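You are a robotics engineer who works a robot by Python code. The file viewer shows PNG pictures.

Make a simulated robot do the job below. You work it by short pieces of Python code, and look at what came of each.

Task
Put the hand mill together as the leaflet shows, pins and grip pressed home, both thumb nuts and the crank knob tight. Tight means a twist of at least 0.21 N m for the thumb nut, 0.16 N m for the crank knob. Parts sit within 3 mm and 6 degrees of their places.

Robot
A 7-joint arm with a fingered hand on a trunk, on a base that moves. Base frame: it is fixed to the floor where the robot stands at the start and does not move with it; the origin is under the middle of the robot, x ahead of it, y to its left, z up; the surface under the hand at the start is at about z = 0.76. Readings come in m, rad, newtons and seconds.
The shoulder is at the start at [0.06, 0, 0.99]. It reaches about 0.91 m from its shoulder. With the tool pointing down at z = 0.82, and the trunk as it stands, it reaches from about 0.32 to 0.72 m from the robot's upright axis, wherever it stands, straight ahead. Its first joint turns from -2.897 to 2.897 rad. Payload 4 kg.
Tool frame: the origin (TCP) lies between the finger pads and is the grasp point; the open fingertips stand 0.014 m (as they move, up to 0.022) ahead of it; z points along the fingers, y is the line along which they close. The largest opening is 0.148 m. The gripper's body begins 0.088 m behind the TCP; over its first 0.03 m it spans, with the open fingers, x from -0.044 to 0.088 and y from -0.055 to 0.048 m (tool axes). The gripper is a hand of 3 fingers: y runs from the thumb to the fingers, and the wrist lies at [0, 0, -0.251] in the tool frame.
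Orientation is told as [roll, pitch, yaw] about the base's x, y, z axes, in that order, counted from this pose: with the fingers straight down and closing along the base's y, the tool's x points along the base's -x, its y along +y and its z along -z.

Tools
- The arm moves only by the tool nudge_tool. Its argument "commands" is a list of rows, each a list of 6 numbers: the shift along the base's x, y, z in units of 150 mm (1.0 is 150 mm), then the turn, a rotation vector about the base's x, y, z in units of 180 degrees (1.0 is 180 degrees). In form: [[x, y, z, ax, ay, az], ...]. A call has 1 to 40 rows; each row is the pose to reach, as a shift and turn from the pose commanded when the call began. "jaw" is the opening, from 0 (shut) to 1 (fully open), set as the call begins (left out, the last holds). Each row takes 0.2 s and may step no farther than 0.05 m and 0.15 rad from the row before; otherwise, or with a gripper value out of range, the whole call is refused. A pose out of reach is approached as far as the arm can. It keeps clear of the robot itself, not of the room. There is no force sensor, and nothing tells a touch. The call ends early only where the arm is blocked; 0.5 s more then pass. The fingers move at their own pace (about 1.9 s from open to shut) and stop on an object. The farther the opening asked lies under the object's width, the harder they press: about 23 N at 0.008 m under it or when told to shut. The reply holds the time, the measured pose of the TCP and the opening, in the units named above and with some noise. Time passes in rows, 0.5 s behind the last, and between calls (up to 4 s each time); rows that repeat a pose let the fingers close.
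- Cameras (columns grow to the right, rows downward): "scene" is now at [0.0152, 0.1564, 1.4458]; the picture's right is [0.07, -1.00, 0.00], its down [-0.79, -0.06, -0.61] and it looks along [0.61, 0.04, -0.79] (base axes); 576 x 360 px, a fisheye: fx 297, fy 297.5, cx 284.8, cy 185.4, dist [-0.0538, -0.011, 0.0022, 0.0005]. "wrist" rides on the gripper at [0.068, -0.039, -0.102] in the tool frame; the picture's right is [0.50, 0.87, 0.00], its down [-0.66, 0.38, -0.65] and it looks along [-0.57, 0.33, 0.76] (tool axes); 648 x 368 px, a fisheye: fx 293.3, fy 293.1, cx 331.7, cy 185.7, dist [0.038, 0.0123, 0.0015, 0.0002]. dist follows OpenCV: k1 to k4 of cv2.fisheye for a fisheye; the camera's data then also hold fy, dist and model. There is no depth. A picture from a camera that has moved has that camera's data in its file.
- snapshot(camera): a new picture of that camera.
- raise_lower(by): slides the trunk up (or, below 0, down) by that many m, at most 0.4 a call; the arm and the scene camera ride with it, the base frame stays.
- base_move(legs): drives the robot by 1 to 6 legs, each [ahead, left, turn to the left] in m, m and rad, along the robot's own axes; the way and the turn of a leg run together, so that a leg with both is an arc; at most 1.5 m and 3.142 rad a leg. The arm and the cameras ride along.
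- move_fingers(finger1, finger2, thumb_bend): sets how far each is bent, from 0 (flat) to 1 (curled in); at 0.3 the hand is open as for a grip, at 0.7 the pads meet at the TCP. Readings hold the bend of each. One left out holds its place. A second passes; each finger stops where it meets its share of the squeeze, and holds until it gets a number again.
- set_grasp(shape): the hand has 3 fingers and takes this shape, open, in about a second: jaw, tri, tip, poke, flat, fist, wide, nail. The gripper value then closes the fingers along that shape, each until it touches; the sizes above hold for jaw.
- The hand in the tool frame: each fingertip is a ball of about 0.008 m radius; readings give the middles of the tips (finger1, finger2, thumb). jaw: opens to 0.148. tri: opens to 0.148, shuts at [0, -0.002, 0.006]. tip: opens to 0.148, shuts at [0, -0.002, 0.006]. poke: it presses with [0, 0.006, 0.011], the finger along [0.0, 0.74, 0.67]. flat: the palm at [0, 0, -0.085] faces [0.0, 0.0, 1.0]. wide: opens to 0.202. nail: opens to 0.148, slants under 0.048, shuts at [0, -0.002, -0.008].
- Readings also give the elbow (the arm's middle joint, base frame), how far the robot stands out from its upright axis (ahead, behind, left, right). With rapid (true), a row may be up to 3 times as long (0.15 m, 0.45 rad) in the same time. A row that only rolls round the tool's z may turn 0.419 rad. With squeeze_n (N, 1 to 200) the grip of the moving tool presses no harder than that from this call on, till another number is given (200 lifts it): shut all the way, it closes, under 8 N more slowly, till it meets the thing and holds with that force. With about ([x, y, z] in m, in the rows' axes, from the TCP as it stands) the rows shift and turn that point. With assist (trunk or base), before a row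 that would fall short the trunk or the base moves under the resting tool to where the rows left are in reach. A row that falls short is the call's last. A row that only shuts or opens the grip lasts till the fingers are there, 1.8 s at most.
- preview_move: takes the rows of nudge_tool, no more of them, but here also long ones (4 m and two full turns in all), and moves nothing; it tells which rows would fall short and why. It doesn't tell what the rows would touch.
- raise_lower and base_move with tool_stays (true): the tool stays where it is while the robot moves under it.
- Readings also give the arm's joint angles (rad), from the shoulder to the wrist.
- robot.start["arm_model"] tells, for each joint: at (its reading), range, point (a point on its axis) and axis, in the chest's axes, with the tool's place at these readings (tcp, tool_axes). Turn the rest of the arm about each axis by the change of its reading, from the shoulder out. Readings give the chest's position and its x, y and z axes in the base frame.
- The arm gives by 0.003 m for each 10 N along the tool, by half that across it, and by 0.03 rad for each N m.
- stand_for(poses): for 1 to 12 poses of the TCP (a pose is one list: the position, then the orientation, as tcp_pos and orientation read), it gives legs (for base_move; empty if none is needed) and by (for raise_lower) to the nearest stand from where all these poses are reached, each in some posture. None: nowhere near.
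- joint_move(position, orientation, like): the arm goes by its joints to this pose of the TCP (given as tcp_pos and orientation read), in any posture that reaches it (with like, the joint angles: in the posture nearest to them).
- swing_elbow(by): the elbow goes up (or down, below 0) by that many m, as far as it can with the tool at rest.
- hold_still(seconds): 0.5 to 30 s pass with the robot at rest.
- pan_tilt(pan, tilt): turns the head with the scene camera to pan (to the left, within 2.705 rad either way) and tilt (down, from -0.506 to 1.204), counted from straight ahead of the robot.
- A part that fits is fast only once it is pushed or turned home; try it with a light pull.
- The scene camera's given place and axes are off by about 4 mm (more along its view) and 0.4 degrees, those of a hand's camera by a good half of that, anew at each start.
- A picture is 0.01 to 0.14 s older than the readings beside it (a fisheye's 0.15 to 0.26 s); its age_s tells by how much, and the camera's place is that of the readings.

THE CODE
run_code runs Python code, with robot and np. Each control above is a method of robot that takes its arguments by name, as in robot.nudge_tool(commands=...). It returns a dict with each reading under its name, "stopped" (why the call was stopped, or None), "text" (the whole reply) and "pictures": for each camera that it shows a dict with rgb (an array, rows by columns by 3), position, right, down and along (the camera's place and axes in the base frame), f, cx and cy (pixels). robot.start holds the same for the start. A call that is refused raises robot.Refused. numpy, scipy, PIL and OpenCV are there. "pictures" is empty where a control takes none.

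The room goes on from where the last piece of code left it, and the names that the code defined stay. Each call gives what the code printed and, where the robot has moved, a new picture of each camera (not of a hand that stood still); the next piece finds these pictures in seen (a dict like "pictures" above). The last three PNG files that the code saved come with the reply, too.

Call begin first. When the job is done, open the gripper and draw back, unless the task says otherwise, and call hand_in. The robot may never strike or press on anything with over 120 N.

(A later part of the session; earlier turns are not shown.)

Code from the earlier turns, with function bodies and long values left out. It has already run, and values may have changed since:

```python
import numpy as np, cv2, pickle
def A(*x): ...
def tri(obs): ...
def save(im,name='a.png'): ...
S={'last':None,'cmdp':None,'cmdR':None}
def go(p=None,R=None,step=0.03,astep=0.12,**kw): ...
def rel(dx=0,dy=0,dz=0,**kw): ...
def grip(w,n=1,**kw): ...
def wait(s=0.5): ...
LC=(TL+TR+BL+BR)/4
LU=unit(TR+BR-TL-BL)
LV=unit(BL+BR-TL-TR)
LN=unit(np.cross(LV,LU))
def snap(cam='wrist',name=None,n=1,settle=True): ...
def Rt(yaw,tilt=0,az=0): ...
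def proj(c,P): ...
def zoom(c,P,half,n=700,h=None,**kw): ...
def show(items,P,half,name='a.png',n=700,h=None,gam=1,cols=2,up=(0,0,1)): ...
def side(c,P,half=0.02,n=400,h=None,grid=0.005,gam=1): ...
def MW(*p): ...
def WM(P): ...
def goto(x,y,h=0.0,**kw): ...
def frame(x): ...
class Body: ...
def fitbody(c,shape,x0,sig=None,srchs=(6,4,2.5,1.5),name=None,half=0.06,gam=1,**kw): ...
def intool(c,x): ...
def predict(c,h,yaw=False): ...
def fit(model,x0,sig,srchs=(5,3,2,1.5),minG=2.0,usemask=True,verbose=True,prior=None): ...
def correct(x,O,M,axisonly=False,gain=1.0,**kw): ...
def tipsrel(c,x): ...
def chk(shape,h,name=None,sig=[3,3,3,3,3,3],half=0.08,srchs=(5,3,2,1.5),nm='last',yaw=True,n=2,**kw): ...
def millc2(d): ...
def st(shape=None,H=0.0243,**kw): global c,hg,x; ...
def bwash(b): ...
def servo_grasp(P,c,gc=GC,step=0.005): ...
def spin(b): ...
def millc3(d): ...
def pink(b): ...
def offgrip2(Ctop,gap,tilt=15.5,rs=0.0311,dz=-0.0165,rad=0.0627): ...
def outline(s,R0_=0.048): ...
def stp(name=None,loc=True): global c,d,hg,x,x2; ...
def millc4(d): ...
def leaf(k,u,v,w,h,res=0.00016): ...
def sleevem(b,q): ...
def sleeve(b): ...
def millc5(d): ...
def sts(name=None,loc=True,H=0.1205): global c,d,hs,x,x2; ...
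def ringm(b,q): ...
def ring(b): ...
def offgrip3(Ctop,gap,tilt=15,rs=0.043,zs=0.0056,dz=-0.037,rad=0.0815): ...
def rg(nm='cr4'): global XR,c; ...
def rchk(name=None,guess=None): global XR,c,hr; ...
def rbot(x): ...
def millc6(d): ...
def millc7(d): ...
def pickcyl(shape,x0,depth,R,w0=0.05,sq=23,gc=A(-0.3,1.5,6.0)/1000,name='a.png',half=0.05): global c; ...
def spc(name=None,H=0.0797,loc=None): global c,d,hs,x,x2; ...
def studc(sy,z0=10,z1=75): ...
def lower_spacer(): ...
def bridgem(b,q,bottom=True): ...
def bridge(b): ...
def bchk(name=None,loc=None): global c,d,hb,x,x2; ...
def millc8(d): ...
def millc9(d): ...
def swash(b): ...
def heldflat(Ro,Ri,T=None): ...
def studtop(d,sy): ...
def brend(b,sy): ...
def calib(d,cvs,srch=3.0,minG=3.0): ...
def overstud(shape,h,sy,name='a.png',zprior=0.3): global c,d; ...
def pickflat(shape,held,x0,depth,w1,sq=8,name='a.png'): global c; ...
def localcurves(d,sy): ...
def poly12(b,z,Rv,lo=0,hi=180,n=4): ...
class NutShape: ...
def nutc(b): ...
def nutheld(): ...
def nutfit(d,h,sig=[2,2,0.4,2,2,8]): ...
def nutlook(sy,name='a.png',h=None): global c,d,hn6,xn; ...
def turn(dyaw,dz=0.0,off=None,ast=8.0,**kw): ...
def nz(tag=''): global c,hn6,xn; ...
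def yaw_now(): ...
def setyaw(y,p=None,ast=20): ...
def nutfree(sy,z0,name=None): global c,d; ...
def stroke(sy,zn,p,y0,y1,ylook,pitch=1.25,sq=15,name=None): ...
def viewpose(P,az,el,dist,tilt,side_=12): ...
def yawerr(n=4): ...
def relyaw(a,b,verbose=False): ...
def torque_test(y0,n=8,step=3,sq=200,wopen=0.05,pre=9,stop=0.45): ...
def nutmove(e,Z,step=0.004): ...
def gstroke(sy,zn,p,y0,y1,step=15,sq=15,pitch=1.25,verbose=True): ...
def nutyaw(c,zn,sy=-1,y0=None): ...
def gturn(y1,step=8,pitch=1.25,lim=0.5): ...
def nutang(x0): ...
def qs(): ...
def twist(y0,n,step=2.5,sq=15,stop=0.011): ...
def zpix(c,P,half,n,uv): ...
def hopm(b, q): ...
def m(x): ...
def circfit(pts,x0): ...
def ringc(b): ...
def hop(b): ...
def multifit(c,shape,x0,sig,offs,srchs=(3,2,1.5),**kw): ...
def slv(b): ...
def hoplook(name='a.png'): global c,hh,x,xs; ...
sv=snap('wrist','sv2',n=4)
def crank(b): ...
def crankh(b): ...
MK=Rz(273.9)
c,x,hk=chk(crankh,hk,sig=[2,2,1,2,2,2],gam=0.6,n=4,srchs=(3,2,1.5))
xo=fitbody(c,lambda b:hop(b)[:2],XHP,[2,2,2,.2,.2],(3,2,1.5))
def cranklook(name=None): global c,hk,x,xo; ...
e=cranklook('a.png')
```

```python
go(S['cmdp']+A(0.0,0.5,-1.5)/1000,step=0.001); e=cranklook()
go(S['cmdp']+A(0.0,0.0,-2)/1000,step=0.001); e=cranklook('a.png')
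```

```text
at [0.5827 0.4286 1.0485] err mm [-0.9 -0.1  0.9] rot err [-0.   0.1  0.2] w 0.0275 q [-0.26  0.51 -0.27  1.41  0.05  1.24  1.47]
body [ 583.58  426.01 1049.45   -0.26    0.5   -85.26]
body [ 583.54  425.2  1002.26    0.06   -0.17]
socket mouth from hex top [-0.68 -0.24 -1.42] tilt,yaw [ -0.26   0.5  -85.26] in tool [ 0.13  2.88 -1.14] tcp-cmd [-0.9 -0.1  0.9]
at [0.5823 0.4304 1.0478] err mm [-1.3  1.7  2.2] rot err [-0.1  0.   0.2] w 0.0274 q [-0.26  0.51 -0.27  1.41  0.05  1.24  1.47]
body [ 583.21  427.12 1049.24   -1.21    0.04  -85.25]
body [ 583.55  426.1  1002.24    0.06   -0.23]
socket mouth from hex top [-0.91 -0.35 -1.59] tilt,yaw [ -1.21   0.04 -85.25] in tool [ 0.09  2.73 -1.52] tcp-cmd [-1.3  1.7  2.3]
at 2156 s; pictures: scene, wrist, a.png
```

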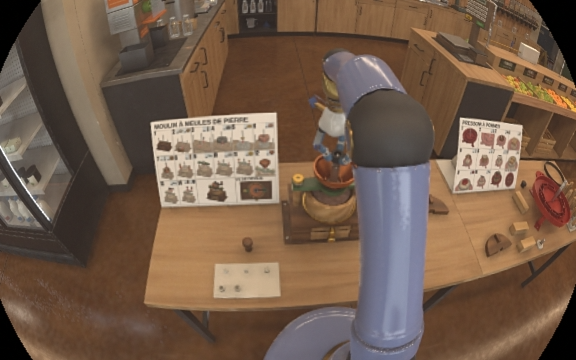

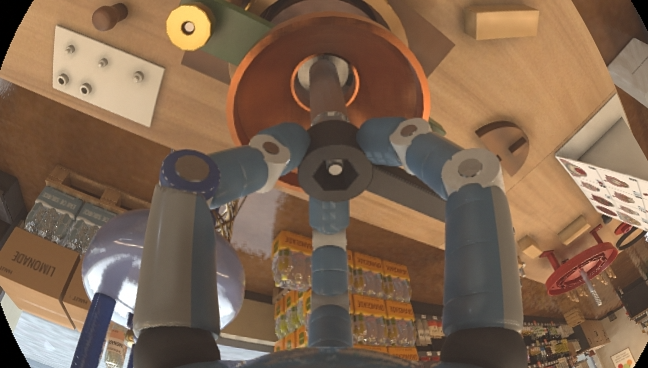

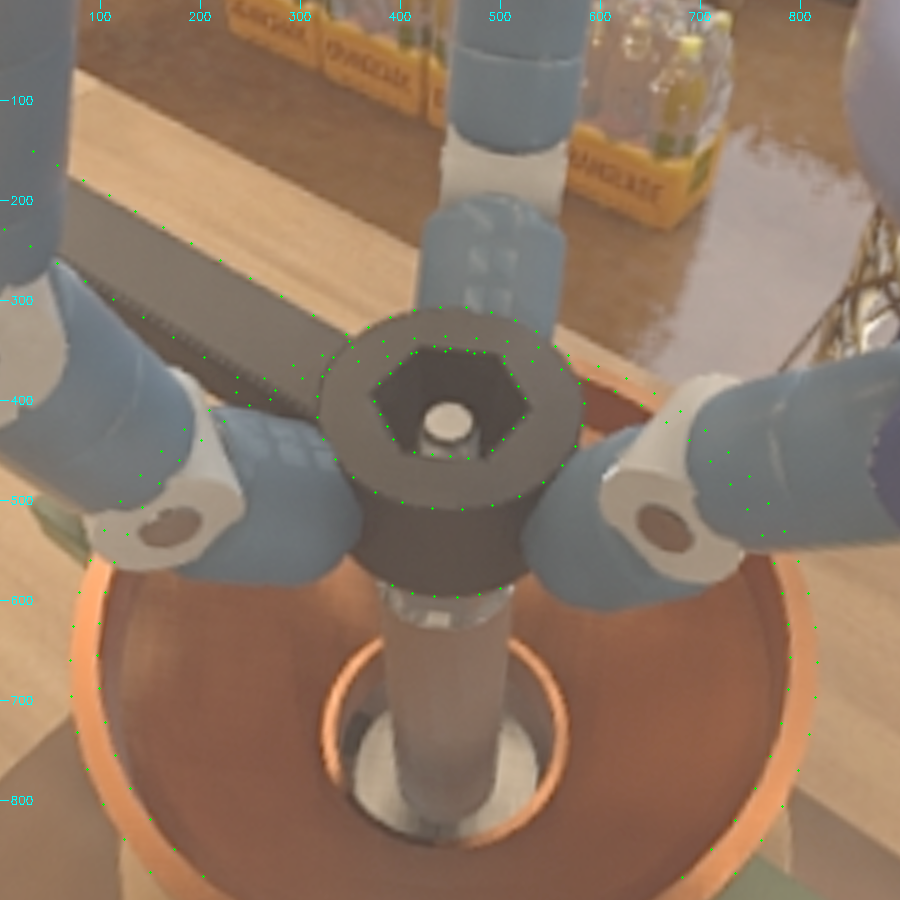

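```python
rel(0,0,0.0008,step=0.001); e=cranklook()
for tgt in [(0.1,0.3),(0.1,0.3),(0.6,0.6),(-0.3,0.9),(-0.9,0.5),(-0.9,-0.9),(0,-0.3)]:
    go(S['cmdp']+A(0.8*(tgt[0]-e[0]),0.8*(tgt[1]-e[1]),0)/1000,step=0.001,quiet=True); e=cranklook('a.png')
    if e[2]<-2.3: print('dropped'); break
```

```text
at [0.5824 0.4304 1.048 ] err mm [-1.2  1.7  1.6] rot err [-0.1  0.   0.2] w 0.0276 q [-0.26  0.51 -0.27  1.41  0.05  1.24  1.47]
body [ 583.32  427.16 1049.38   -1.02   -0.03  -85.33]
body [ 583.55  426.1  1002.23    0.05   -0.25]
socket mouth from hex top [-0.77 -0.25 -1.45] tilt,yaw [ -1.02  -0.03 -85.33] in tool [ 0.14  2.72 -1.55] tcp-cmd [-1.2  1.7  1.6]
body [ 582.96  427.7  1049.48   -0.81   -0.5   -85.41]
body [ 583.24  426.67 1002.3     0.04   -0.23]
socket mouth from hex top [-0.66 -0.2  -1.42] tilt,yaw [ -0.81  -0.5  -85.41] in tool [ 0.06  2.7  -1.74] tcp-cmd [-2.   1.2  1.5]
body [ 585.54  427.92 1050.38   -0.71   -0.55  -85.62]
body [ 585.11  426.11 1003.1     0.09   -0.26]
socket mouth from hex top [ 0.07  0.61 -1.31] tilt,yaw [ -0.71  -0.55 -85.62] in tool [ 0.09  2.73 -1.83] tcp-cmd [-0.8  0.1  2.9]
body [ 585.55  428.01 1050.21   -1.04   -0.51  -85.5 ]
body [ 585.12  426.07 1002.96    0.18   -0.28]
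socket mouth from hex top [ 0.06  0.63 -1.35] tilt,yaw [ -1.04  -0.51 -85.5 ] in tool [ 0.11  2.68 -1.77] tcp-cmd [-1.3  0.2  2.8]
body [ 585.56  427.86 1050.44   -0.45   -0.58  -85.72]
body [ 585.12  426.06 1003.12    0.21   -0.31]
socket mouth from hex top [ 0.1   0.69 -1.28] tilt,yaw [ -0.45  -0.58 -85.72] in tool [ 0.11  2.78 -1.88] tcp-cmd [-1.  -0.1  2.9]
body [ 583.19  427.34 1050.29   -0.89   -0.52  -85.5 ]
body [ 583.57  425.6  1003.04    0.2    -0.33]
socket mouth from hex top [-0.74  0.47 -1.35] tilt,yaw [ -0.89  -0.52 -85.5 ] in tool [ 0.13  2.68 -1.78] tcp-cmd [-1.4 -0.2  2.8]
body [ 583.94  427.04 1050.6    -0.78   -0.46  -85.34]
body [ 584.21  426.06 1003.41    0.17   -0.31]
socket mouth from hex top [-0.65 -0.25 -1.4 ] tilt,yaw [ -0.78  -0.46 -85.34] in tool [ 0.13  2.66 -1.77] tcp-cmd [-0.7  0.8  2.8]
body [ 583.92  427.05 1050.59   -0.81   -0.49  -85.29]
body [ 584.2   426.05 1003.41    0.15   -0.3 ]
socket mouth from hex top [-0.66 -0.24 -1.41] tilt,yaw [ -0.81  -0.49 -85.29] in tool [ 0.11  2.65 -1.76] tcp-cmd [-1.2  0.8  2.8]
at 2166 s; pictures: scene, wrist, a.png
```

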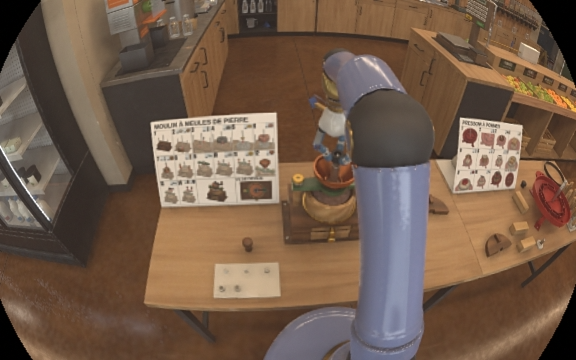

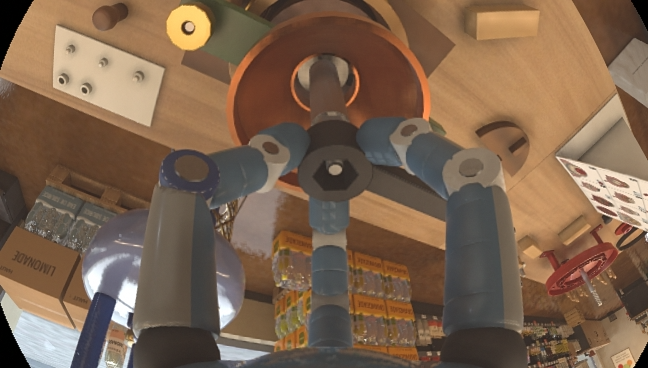

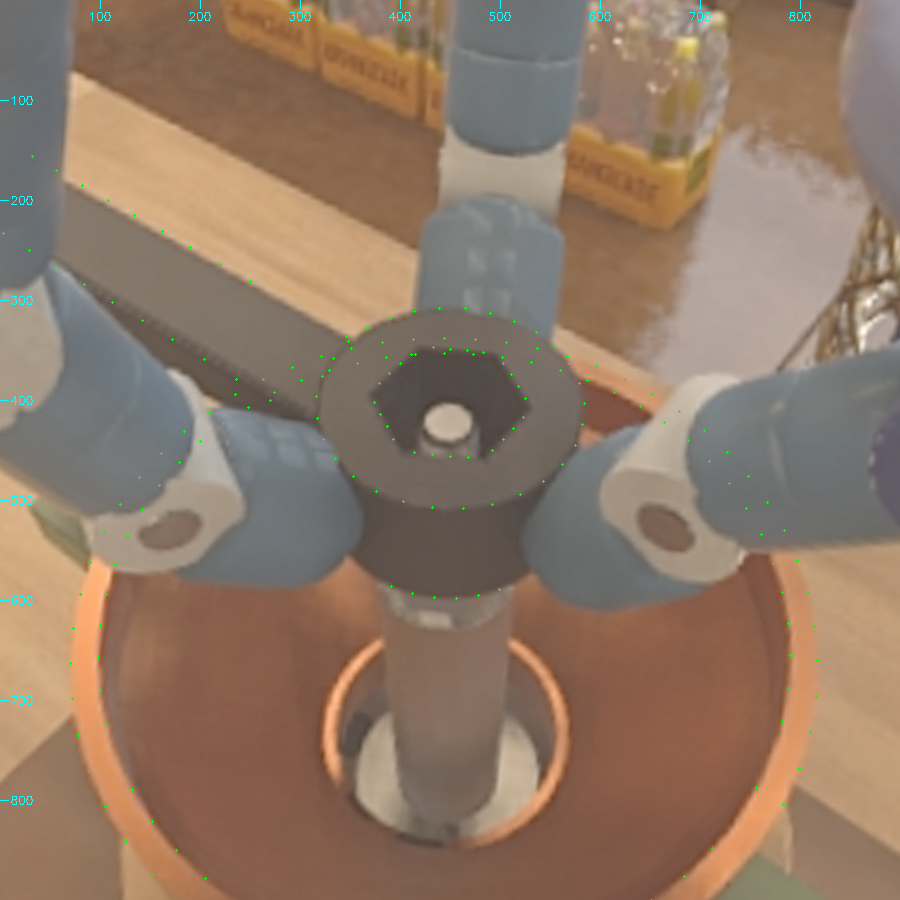

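```python
print(S['cmdp'])
rel(0,0,0.0015,step=0.001); e=cranklook()
for k in range(4):
    go(S['cmdp']+A(-0.5,-0.35,0)/1000,step=0.001,quiet=True); e=cranklook('a.png')
    if e[2]<-2.2: print('dropped'); break
```

```text
[0.5847 0.4285 1.0464]
at [0.5841 0.4281 1.0482] err mm [-0.6 -0.4  0.3] rot err [-0.   0.3  0.1] w 0.0282 q [-0.26  0.51 -0.27  1.4   0.05  1.24  1.47]
body [ 584.62  426.16 1050.37   -0.15    0.19  -85.3 ]
body [ 584.12  425.79 1003.16    0.1    -0.21]
socket mouth from hex top [-0.12 -0.63 -1.4 ] tilt,yaw [ -0.15   0.19 -85.3 ] in tool [ 0.17  2.63 -1.3 ] tcp-cmd [-0.5 -0.5  0.4]
body [ 584.43  426.26 1050.67   -0.22    0.32  -84.86]
body [ 584.47  426.01 1003.46    0.06   -0.18]
socket mouth from hex top [-0.69 -0.78 -1.39] tilt,yaw [ -0.22   0.32 -84.86] in tool [ 0.3   2.85 -1.31] tcp-cmd [-0.7  0.2  1.3]
body [ 584.41  426.22 1050.66   -0.28    0.18  -85.  ]
body [ 584.51  425.98 1003.42    0.03   -0.17]
socket mouth from hex top [-0.71 -0.81 -1.36] tilt,yaw [ -0.28   0.18 -85.  ] in tool [ 0.28  2.83 -1.29] tcp-cmd [-0.2  0.4  1.3]
body [ 583.16  425.94 1049.48    0.25    0.13  -85.02]
body [ 583.84  426.37 1002.44    0.03   -0.14]
socket mouth from hex top [-1.28 -1.29 -1.56] tilt,yaw [  0.25   0.13 -85.02] in tool [ 0.4   2.83 -1.18] tcp-cmd [-1.9  0.8  1.2]
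body [ 583.11  425.9  1049.43    0.24    0.08  -85.1 ]
body [ 583.82  426.4  1002.43    0.02   -0.13]
socket mouth from hex top [-1.29 -1.36 -1.6 ] tilt,yaw [  0.24   0.08 -85.1 ] in tool [ 0.35  2.86 -1.12] tcp-cmd [-1.4  1.1  1.2]
at 2172 s; pictures: scene, wrist, a.png
```

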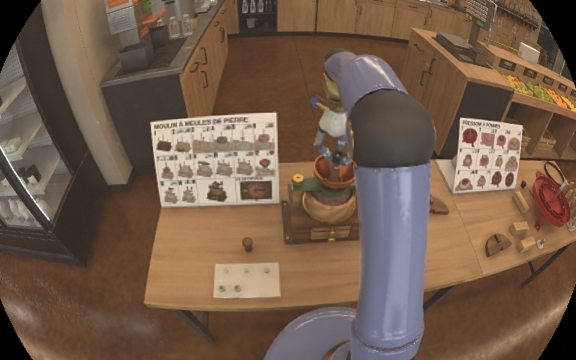

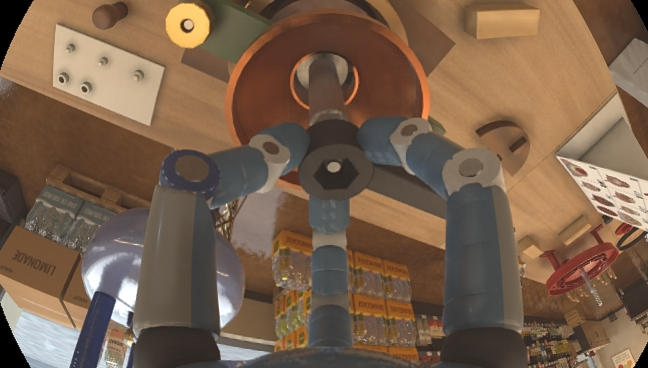

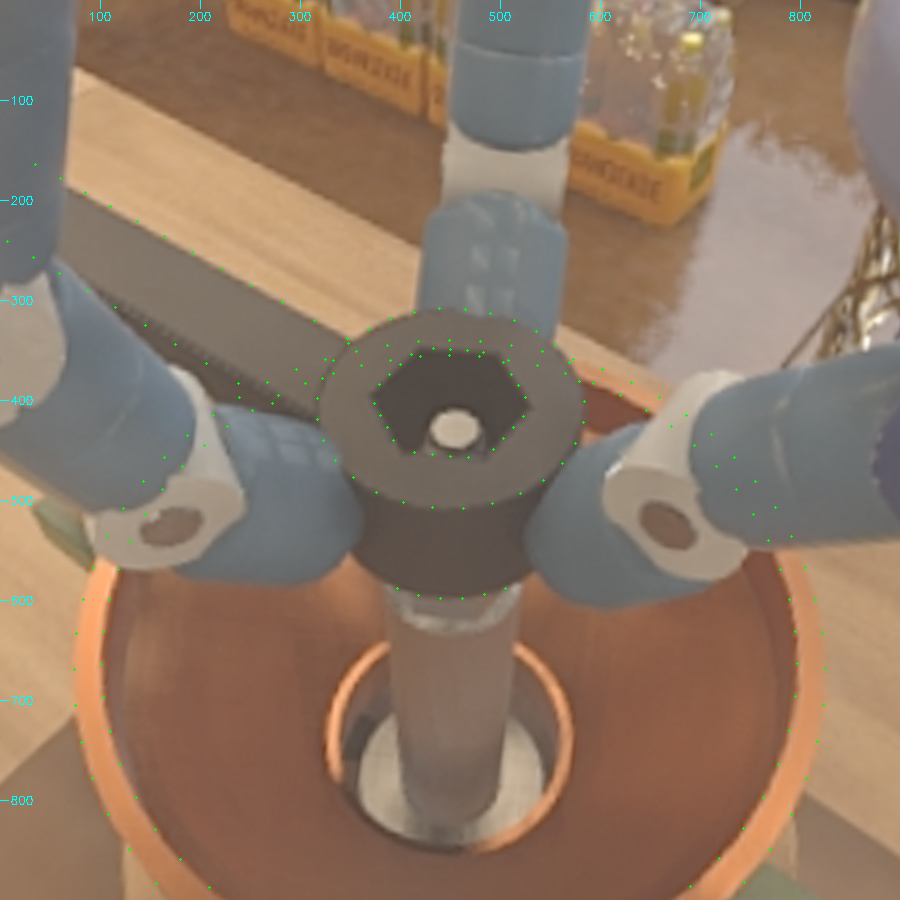

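```python
go(S['cmdp']+A(0,0.3,-2)/1000,step=0.001,quiet=True); e=cranklook('a.png')
```

```text
body [ 583.11  426.44 1047.33    0.63    0.55  -85.21]
body [ 583.15  426.81 1002.35   -0.     -0.08]
socket mouth from hex top [-0.78 -1.1  -3.62] tilt,yaw [  0.63   0.55 -85.21] in tool [ 0.38  2.94 -1.15] tcp-cmd [-0.2  2.1  0.1]
at 2174 s; pictures: scene, wrist, a.png
```

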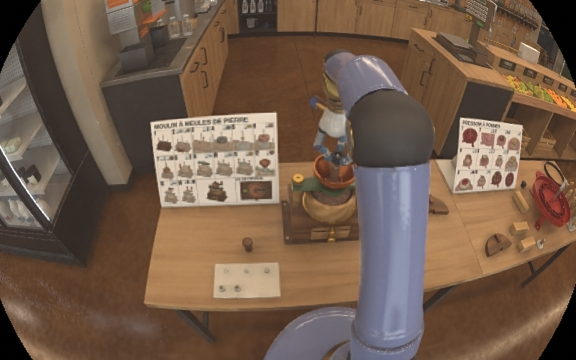

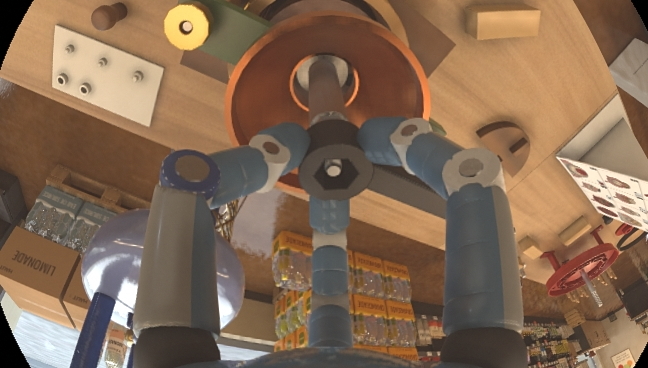

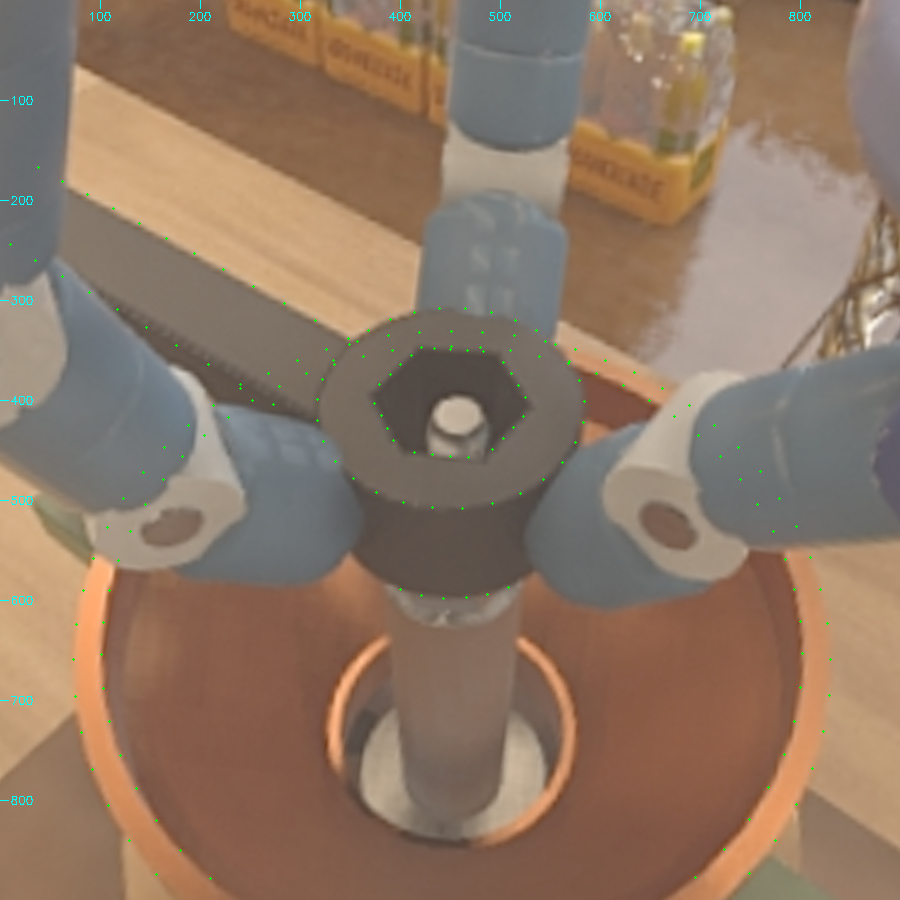

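```python
go(S['cmdp']+A(0,0.8,-3)/1000,step=0.0015,quiet=True); e=cranklook()
for k in range(7):
    dz=max(-4,-22-e[2])
    if dz>-0.5: break
    go(S['cmdp']+A(0,0,dz)/1000,step=0.002,quiet=True); z0=e[2]; e=cranklook('a.png')
    if S['last']['tcp_pos'][2]-S['cmdp'][2]>0.0022 or (e[2]-z0>dz+1.0 and e[2]<-18): print('stopped'); break
```

```text
body [ 583.2   426.44 1044.26    0.81    0.19  -85.5 ]
body [ 584.08  426.59 1002.86   -0.02   -0.06]
socket mouth from hex top [-1.5  -0.81 -7.19] tilt,yaw [  0.81   0.19 -85.5 ] in tool [ 0.48  2.91 -1.2 ] tcp-cmd [-0.3  0.4 -0.1]
body [ 582.87  425.73 1040.57    0.62    0.46  -85.08]
body [ 583.38  425.93 1002.98    0.02   -0.07]
socket mouth from hex top [ -1.22  -0.94 -11.01] tilt,yaw [  0.62   0.46 -85.08] in tool [ 0.31  3.01 -1.02] tcp-cmd [-0.4 -0.8  1.3]
body [ 583.01  425.75 1035.86    0.85    0.46  -85.65]
body [ 583.86  425.9  1001.78   -0.     -0.06]
socket mouth from hex top [ -1.56  -0.81 -14.52] tilt,yaw [  0.85   0.46 -85.65] in tool [ 0.32  3.05 -1.12] tcp-cmd [-0.4 -0.3  0.2]
body [ 582.91  425.82 1032.26    1.89    1.29  -85.87]
body [ 583.67  425.98 1002.66    0.04   -0.08]
socket mouth from hex top [ -1.76  -0.45 -18.98] tilt,yaw [  1.89   1.29 -85.87] in tool [ 0.27  3.13 -1.22] tcp-cmd [-0.2 -0.6  0.1]
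body [ 581.4   426.33 1029.64    2.16    0.89  -86.37]
body [ 583.01  426.14 1002.22    0.06   -0.02]
socket mouth from hex top [ -2.48  -0.01 -21.17] tilt,yaw [  2.16   0.89 -86.37] in tool [-0.33  2.73 -0.96] tcp-cmd [-1.8  0.4  1.5]
body [ 581.42  426.03 1029.35    2.29    0.46  -87.22]
body [ 583.05  426.01 1002.11    0.04   -0.05]
socket mouth from hex top [ -2.34  -0.13 -21.35] tilt,yaw [  2.29   0.46 -87.22] in tool [-0.44  3.   -0.94] tcp-cmd [-1.7  0.4  2.1]
body [ 581.43  426.12 1029.43    2.15    0.44  -87.19]
body [ 583.07  426.04 1002.14    0.03   -0.05]
socket mouth from hex top [ -2.35  -0.13 -21.3 ] tilt,yaw [  2.15   0.44 -87.19] in tool [-0.42  2.92 -0.98] tcp-cmd [-1.7  0.4  2.8]
stopped
at 2183 s; pictures: scene, wrist, a.png
```

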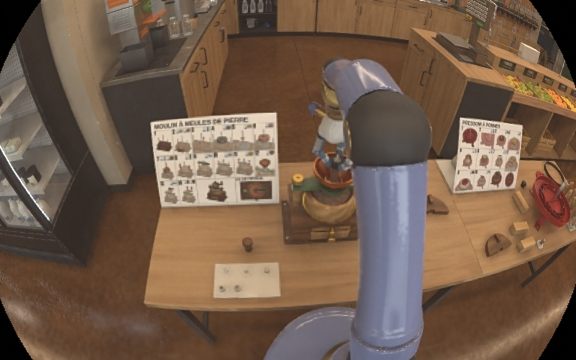

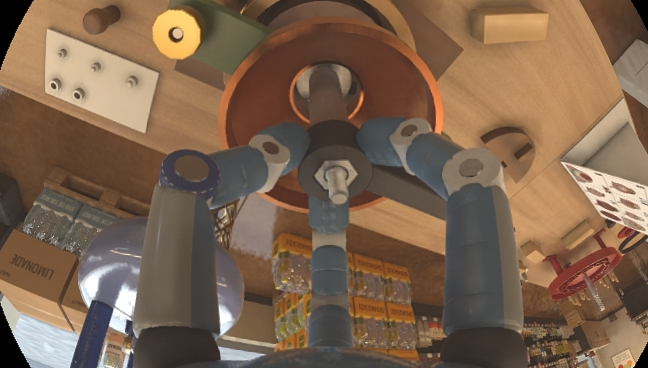

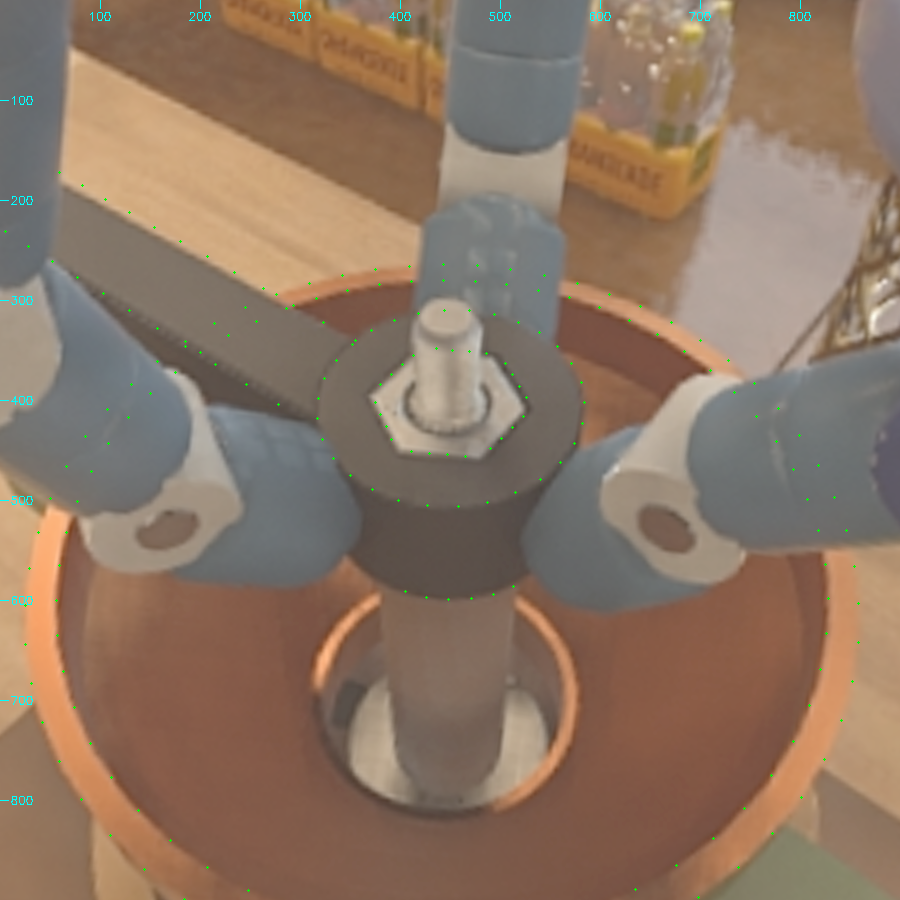

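```python
go(S['cmdp']+A(-1,0,2)/1000,step=0.002,quiet=True)
grip(0.04); grip(0.06); wait(0.5)
rel(0,0,0.04,step=0.01)
setyaw(243.4,MW(0,-40,235))
c=snap('wrist','k1',n=4); k1=c
x=fitbody(c,crank,np.r_[MW(0,0,175.5)*1000,0,0,273.9],[2,2,1.5,2,2,3],(5,3,2,1.5),name='a.png',half=0.13,gam=0.7)
print(WM(x[:3]/1000),x[3:])
```

```text
at [0.5805 0.429  1.0278] err mm [-1.2  0.8 -0.6] rot err [-0.1  0.1  0.3] w 0.0413 q [-0.26  0.52 -0.27  1.46  0.05  1.18  1.47]
at [0.5806 0.4289 1.0278] err mm [-1.1  0.7 -0.6] rot err [-0.1  0.1  0.3] w 0.0599 q [-0.26  0.52 -0.27  1.46  0.05  1.18  1.47]
at [0.5812 0.4302 1.0688] err mm [-0.5  2.   0.4] rot err [-0.1  0.1  0.3] w 0.06 q [-0.26  0.49 -0.28  1.37  0.04  1.29  1.47]
Traceback (most recent call last):
  File "code302", line 4, in <module>
    setyaw(243.4,MW(0,-40,235))
    ~~~~~~^^^^^^^^^^^^^^^^^^^^^
  File "code233", line 7, in setyaw
    return run_rows([(p0+(p-p0)*i/n,Rt(y0+(y-y0)*i/n)) for i in range(1,n+1)],quiet=True)
Refused: row 1 steps farther than a row can; nothing moved
at 2188 s; pictures: scene, wrist
```

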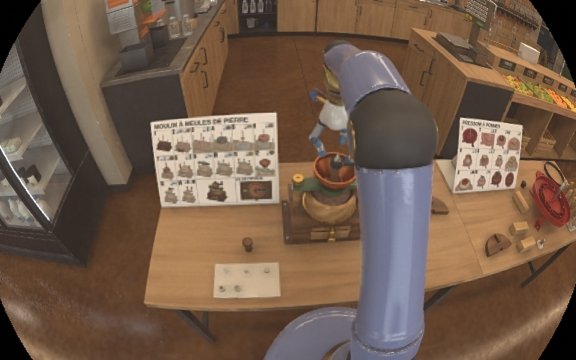

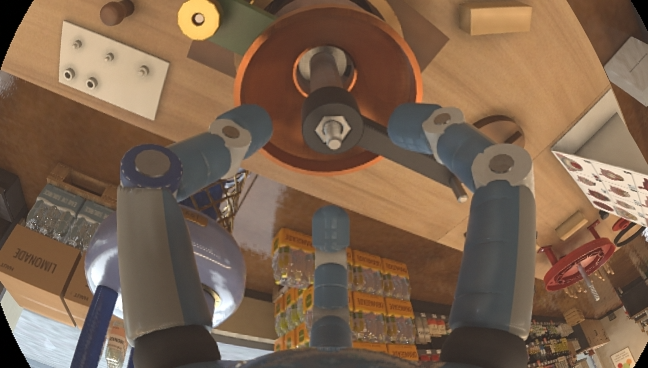

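```python
go(MW(0,-30,235),Rt(190),step=0.02); grip(0.11)
setyaw(153.4,MW(0,-60,230)); k0=snap('wrist','k0',n=4)
setyaw(333.4,MW(0,-60,230)); k1=snap('wrist','k1',n=4)
def m(x):
    O,M=frame(x); return [(cc,crank(Body(cc,O,M))) for cc in (k0,k1)]
xc=fit(m,np.r_[MW(0,0,175.5)*1000,0,0,273.9],[2,2,1.5,2,2,3],(5,3,2,1.5)); print(WM(xc[:3]/1000),xc[3:])
show(m(xc),MW(0,-50,170),0.08,'a.png',750,gam=0.7)
```

```text
at [0.5847 0.3972 1.0911] err mm [-0.9  0.5  1.8] rot err [ 0.1 -0.1  0.1] w 0.06 q [-0.14  0.49 -0.26  1.3   0.12  1.37  1.28]
at [0.5849 0.3972 1.0906] err mm [-0.7  0.5  1.3] rot err [0.1 0.  0. ] w 0.1071 q [-0.14  0.49 -0.26  1.3   0.12  1.37  1.28]
fit n 139 of 188 med 0.28 in0.5 0.73 sd [0.05 0.07 0.1  0.11 0.23 0.06]
[ -0.6967  -1.1391 177.5828] [  1.2653  -0.5899 275.7475]
at 2198 s; pictures: scene, wrist, a.png
```

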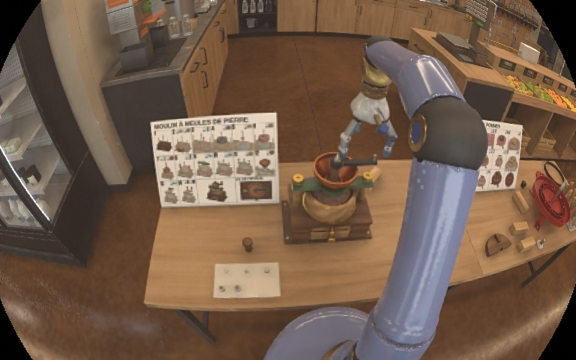

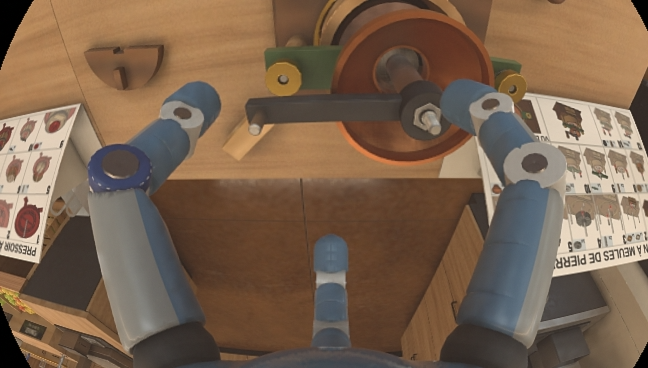

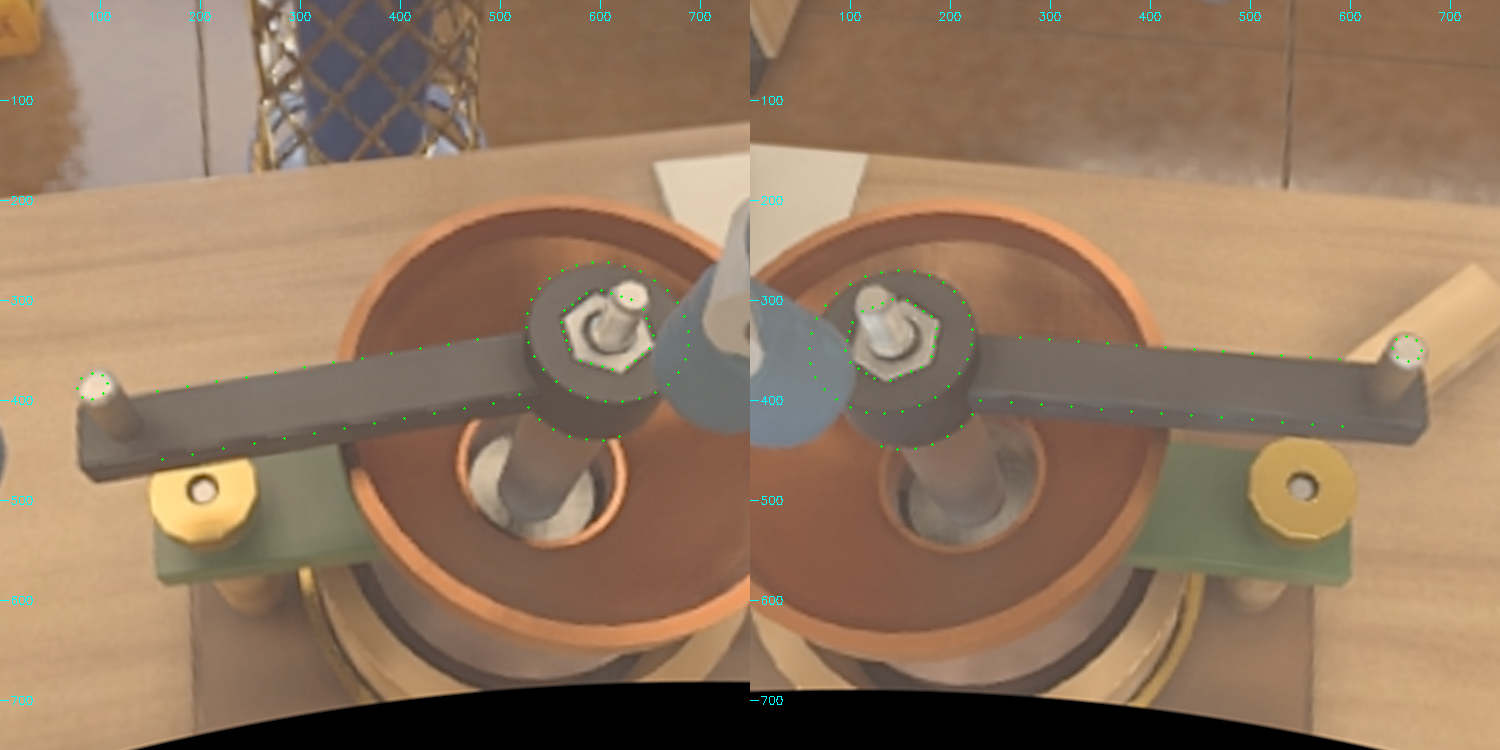

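```python
XCR=xc.copy()
go(MW(0,-60,260),step=0.02); go(A(0.42,0.42,1.11))
goto(-0.05,0.70)
print(LC,LU,LV,LN)
print(S['cmdp'])
Pl=LC-0.10*LU*np.sign(LU[1])*-1 
print(Pl)
```

```text
at [0.5869 0.3676 1.1143] err mm [-0.5  0.8  0. ] rot err [-0.2 -0.3 -0.2] w 0.1071 q [ 0.22  0.49  0.2   1.22 -0.1   1.44 -1.13]
at [0.4191 0.4194 1.1101] err mm [-0.9 -0.6  0.1] rot err [-0.3 -0.5 -0.2] w 0.1071 q [ 0.22 -0.04  0.23  1.92  0.    1.25 -1.09]
t 2202.8 tcp [0.3557, 0.706, 1.1095] rpy [ -0.1  -0.3 -26.5] w 0.1071 bend [0.4, 0.4, 0.41] q [ 0.22 -0.03  0.23  1.92  0.    1.25 -1.09] stop None
[-0.05, 0.6973, 0.003]
[0.7151 0.7962 0.8864] [ 0.0582 -0.9983 -0.0086] [-0.4325 -0.0225 -0.9014] [-0.8996 -0.0562  0.433 ]
[0.3557 0.7068 1.1097]
[0.7092 0.896  0.8872]
at 2203 s; pictures: scene, wrist
```

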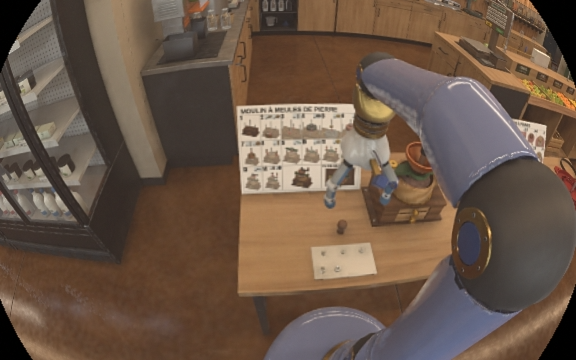

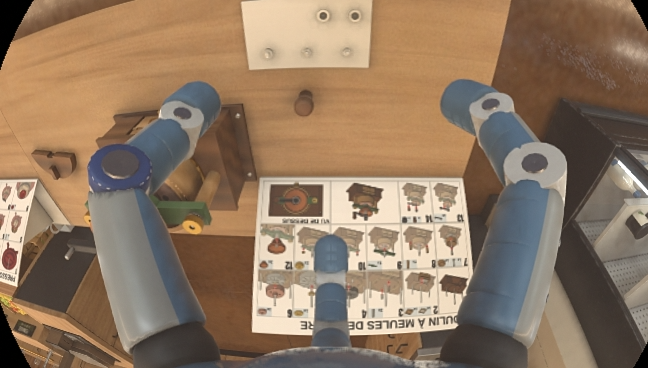

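```python
grip(0.09)
go(A(0.53,0.83,0.97),Rt(333.4)); go(A(0.55,0.83,0.87),step=0.02)
lf=snap('wrist','lf14',n=5)
def plane_img(c,C,hu,hv,k=6000):
    u=np.arange(-hu,hu,1/k); v=np.arange(-hv,hv,1/k); U,V=np.meshgrid(u,v)
    P=C+U[...,None]*LU+V[...,None]*LV; uv=proj(c,P).astype(np.float32)
    return cv2.remap(c['rgb'],uv[...,0],uv[...,1],cv2.INTER_CUBIC)
save(plane_img(lf,LC+0.085*LV-0.085*LU,0.12,0.06),'a.png')
```

```text
at [0.3559 0.7061 1.1095] err mm [ 0.2 -0.7 -0.2] rot err [ 0.  -0.1  0. ] w 0.0888 q [ 0.22 -0.03  0.23  1.92  0.    1.25 -1.09]
at [0.5292 0.8295 0.9716] err mm [-0.8 -0.5  1.6] rot err [-0.2  0.1  0.1] w 0.0903 q [-0.07  0.66  0.28  1.4  -0.2   1.11 -0.73]
at [0.5504 0.8297 0.8719] err mm [ 0.4 -0.3  1.9] rot err [-0.2 -0.1  0.1] w 0.0903 q [-0.09  0.85  0.24  1.38 -0.23  0.94 -0.72]
at 2209 s; pictures: scene, wrist, a.png
```

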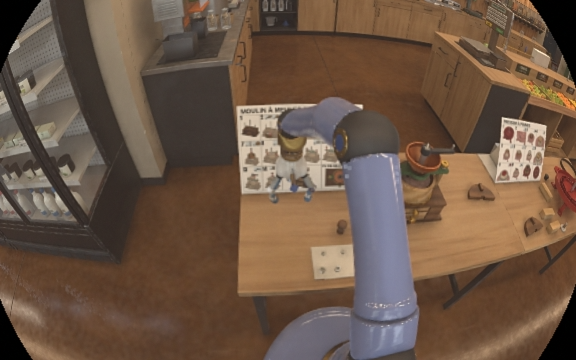

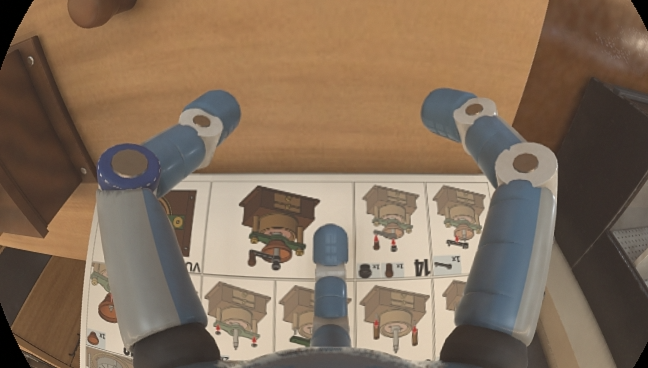

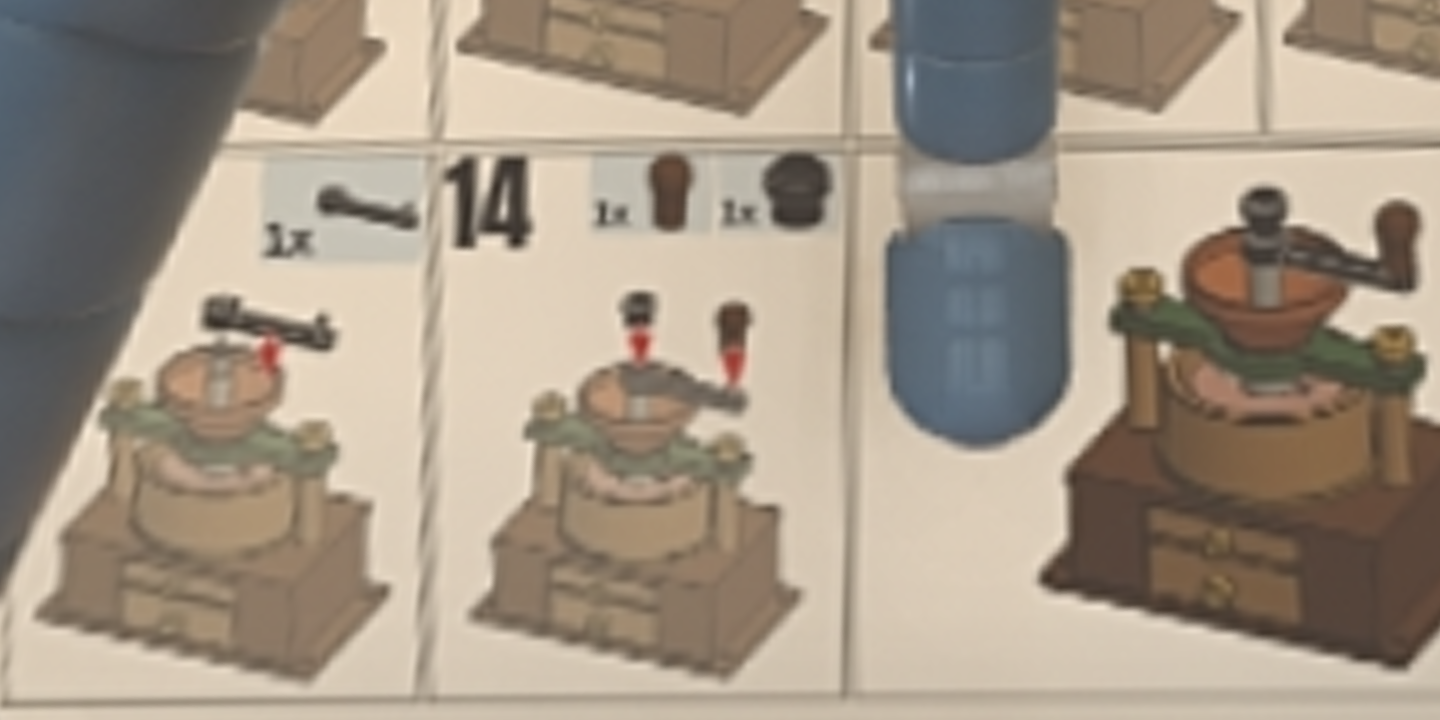

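```python
go(A(0.53,0.80,0.93),step=0.02); grip(0.11)
PG=A(0.482,0.674,0.79)
go(A(0.482,0.674,0.88)); g1=snap('wrist','g1',n=4)
setyaw(243.4,A(0.482,0.674,0.88)); g2=snap('wrist','g2',n=4)
p,R_=viewpose(PG,110,28,0.24,25,0); print(p)
go(p+A(0,0,0.04),R_); go(p,R_,step=0.015); g3=snap('wrist','g3',n=4)
show([(g1,[]),(g2,[]),(g3,[]),(sv,[])],PG,0.04,'a.png',700)
```

```text
at [0.5299 0.7998 0.9311] err mm [-0.1 -0.2  1.1] rot err [-0.2 -0.2  0.1] w 0.0903 q [-0.01  0.69  0.27  1.49 -0.21  0.99 -0.77]
at [0.53   0.7997 0.931 ] err mm [ 0.  -0.3  1. ] rot err [-0.2 -0.2  0.1] w 0.1062 q [-0.01  0.69  0.26  1.48 -0.21  0.99 -0.77]
at [0.4804 0.6729 0.8813] err mm [-1.6 -1.1  1.3] rot err [-0.1 -0.3  0.1] w 0.1062 q [ 0.24  0.62  0.24  1.78 -0.21  0.76 -0.99]
[0.4484 0.7658 0.8434]
at [0.4473 0.7657 0.8842] err mm [-1.1 -0.1  0.8] rot err [-0.1 -0.2  0.3] w 0.1062 q [-0.72  0.62 -0.4   1.94 -0.34  0.66  0.83]
at [0.4476 0.7642 0.8437] err mm [-0.8 -1.6  0.3] rot err [-0.1 -0.1  0.2] w 0.1062 q [-0.71  0.71 -0.4   1.94 -0.34  0.58  0.86]
at 2220 s; pictures: scene, wrist, a.png
```

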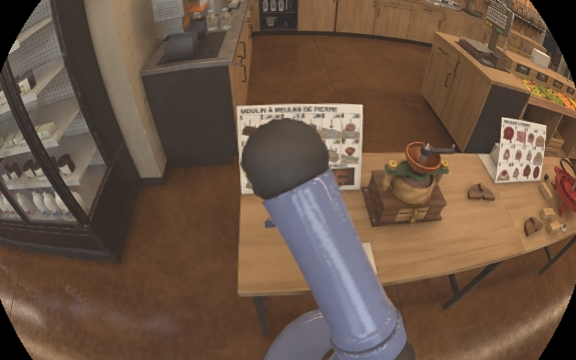

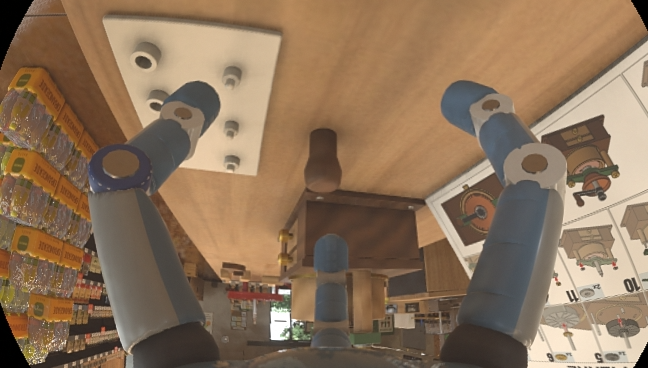

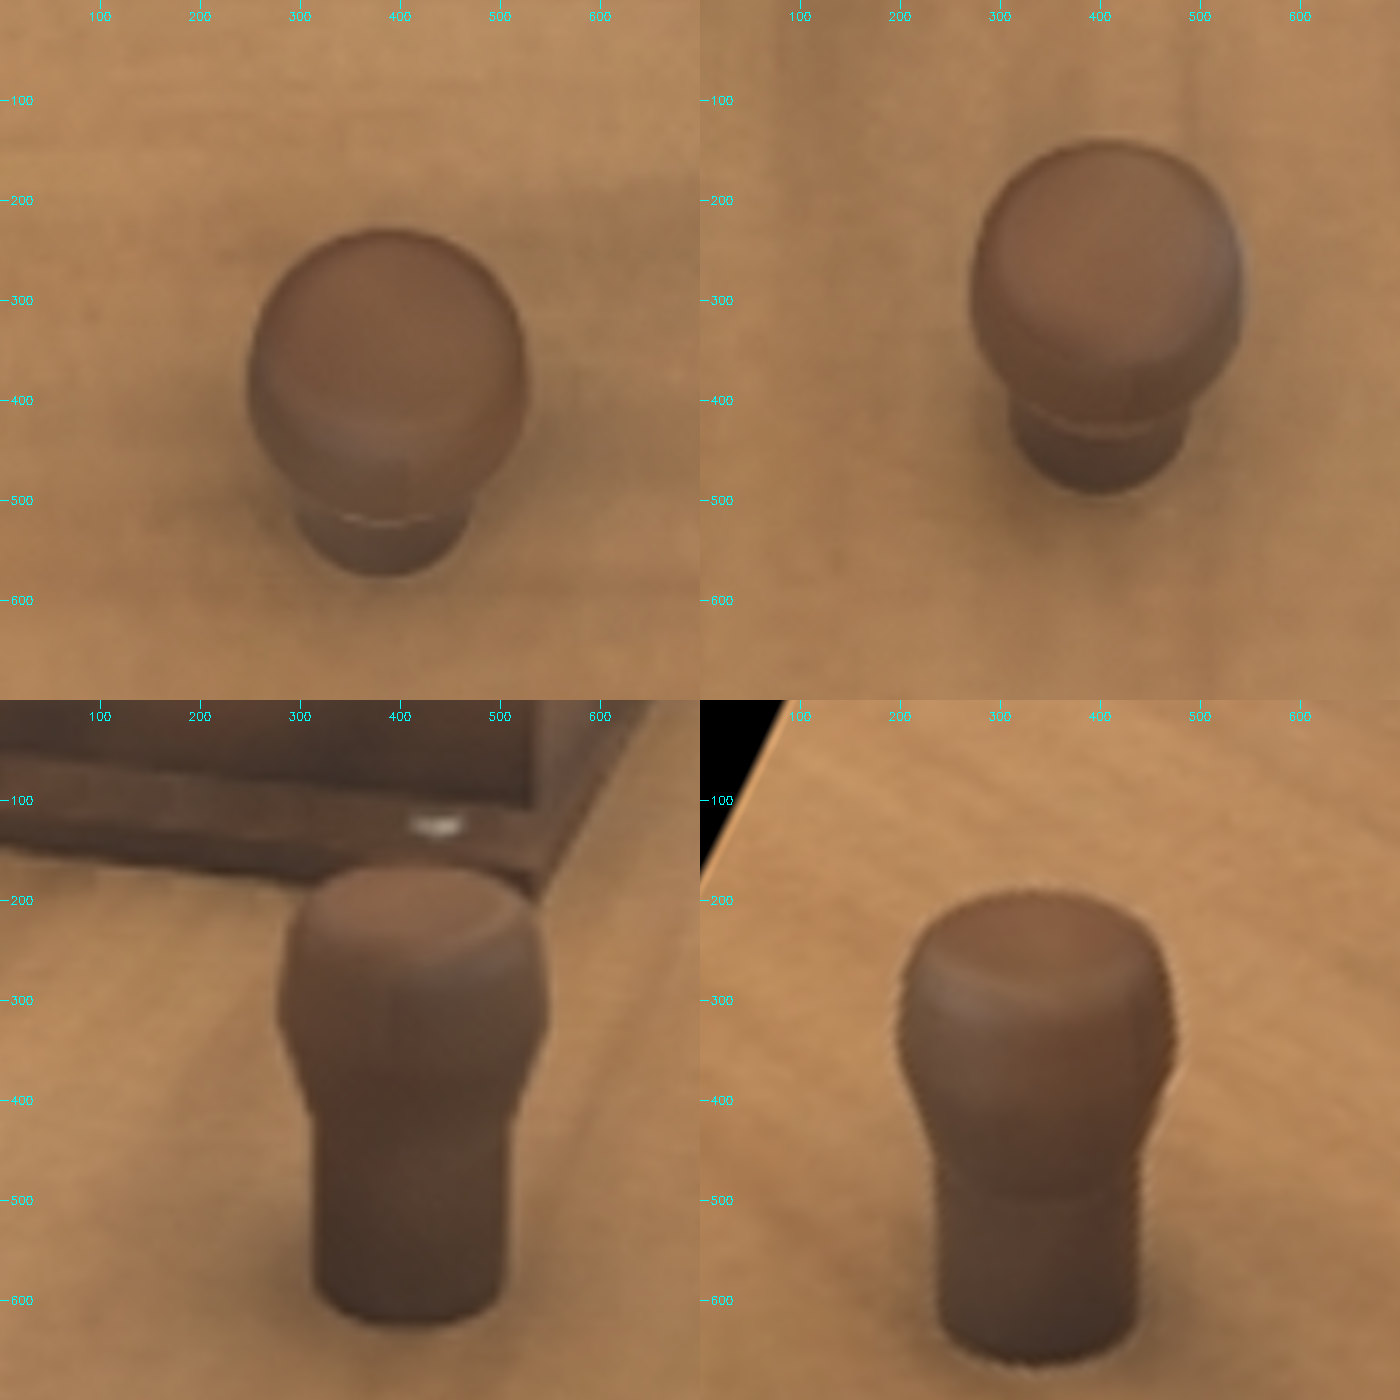

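```python
def hull(b,prof,phis,O,M,c):
    "silhouette points of a convex turned body; prof [(z,r)] mm; phis: directions in the view, 0 = the body's top, in degrees"
    C=c['position']; prof=np.array(prof,float)/1000
    th=np.radians(np.arange(0,360,1.5)); L=np.stack([np.outer(prof[:,1],np.cos(th)),np.outer(prof[:,1],np.sin(th)),np.outer(prof[:,0],np.ones_like(th))],-1).reshape(-1,3)
    P=O+L@M.T; d=O+M[:,2]*prof[:,0].mean()-C; d/=np.linalg.norm(d); up=M[:,2]-d*(d@M[:,2]); up/=np.linalg.norm(up); rt=np.cross(d,up)
    V=P-C; w=V@d; u=(V@rt)/w; v=(V@up)/w; ph=np.radians(phis)
    return P[np.argmax(np.outer(np.sin(ph),u)+np.outer(np.cos(ph),v),1)]
def outline(prof,O,M,c,phis):
    "points on the outline of a convex turned body, along rays from its middle (evenly spread)"
    C=c['position']; prof=np.array(prof,float)/1000
    th=np.radians(np.arange(0,360,5)); L=np.stack([np.outer(prof[:,1],np.cos(th)),np.outer(prof[:,1],np.sin(th)),np.outer(prof[:,0],np.ones_like(th))],-1).reshape(-1,3)
    P=O+L@M.T; d=O+M[:,2]*(prof[:,0].max()+prof[:,0].min())/2-C; D=np.linalg.norm(d); d/=D; up=M[:,2]-d*(d@M[:,2]); up/=np.linalg.norm(up); rt=np.cross(d,up)
    V=P-C; w=V@d; q=np.c_[(V@rt)/w,(V@up)/w]
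    from scipy.spatial import ConvexHull
    E=ConvexHull(q).equations; ph=np.radians(phis); dirs=np.c_[np.sin(ph),np.cos(ph)]
    den=dirs@E[:,:2].T; t=np.where(den>1e-9,-E[:,2][None,:]/np.maximum(den,1e-9),1e9).min(1)
    return C+D*(d+(t*dirs[:,0])[:,None]*rt+(t*dirs[:,1])[:,None]*up)
Zs=[zoom(cc,PG,0.04,700) for cc in (g1,g2,g3)]
print(tri([(Zs[0],(388,333)),(Zs[1],(408,245)),(Zs[2],(415,207))]))
PT=tri([(Zs[0],(388,333)),(Zs[1],(408,245)),(Zs[2],(415,207))])[0]
ims=[side(cc,np.r_[PT[:2],0.785],half=0.035,n=700,grid=0.005) for cc in (g3,sv)]
save(np.hstack([np.array(i) for i in ims]),'a.png')
```

```text
(array([0.4763, 0.6693, 0.8073]), [[3.8, 4.8], [-1.7, 5.4], [-2.1, -4.4]])
at 2220 s; pictures: a.png
```

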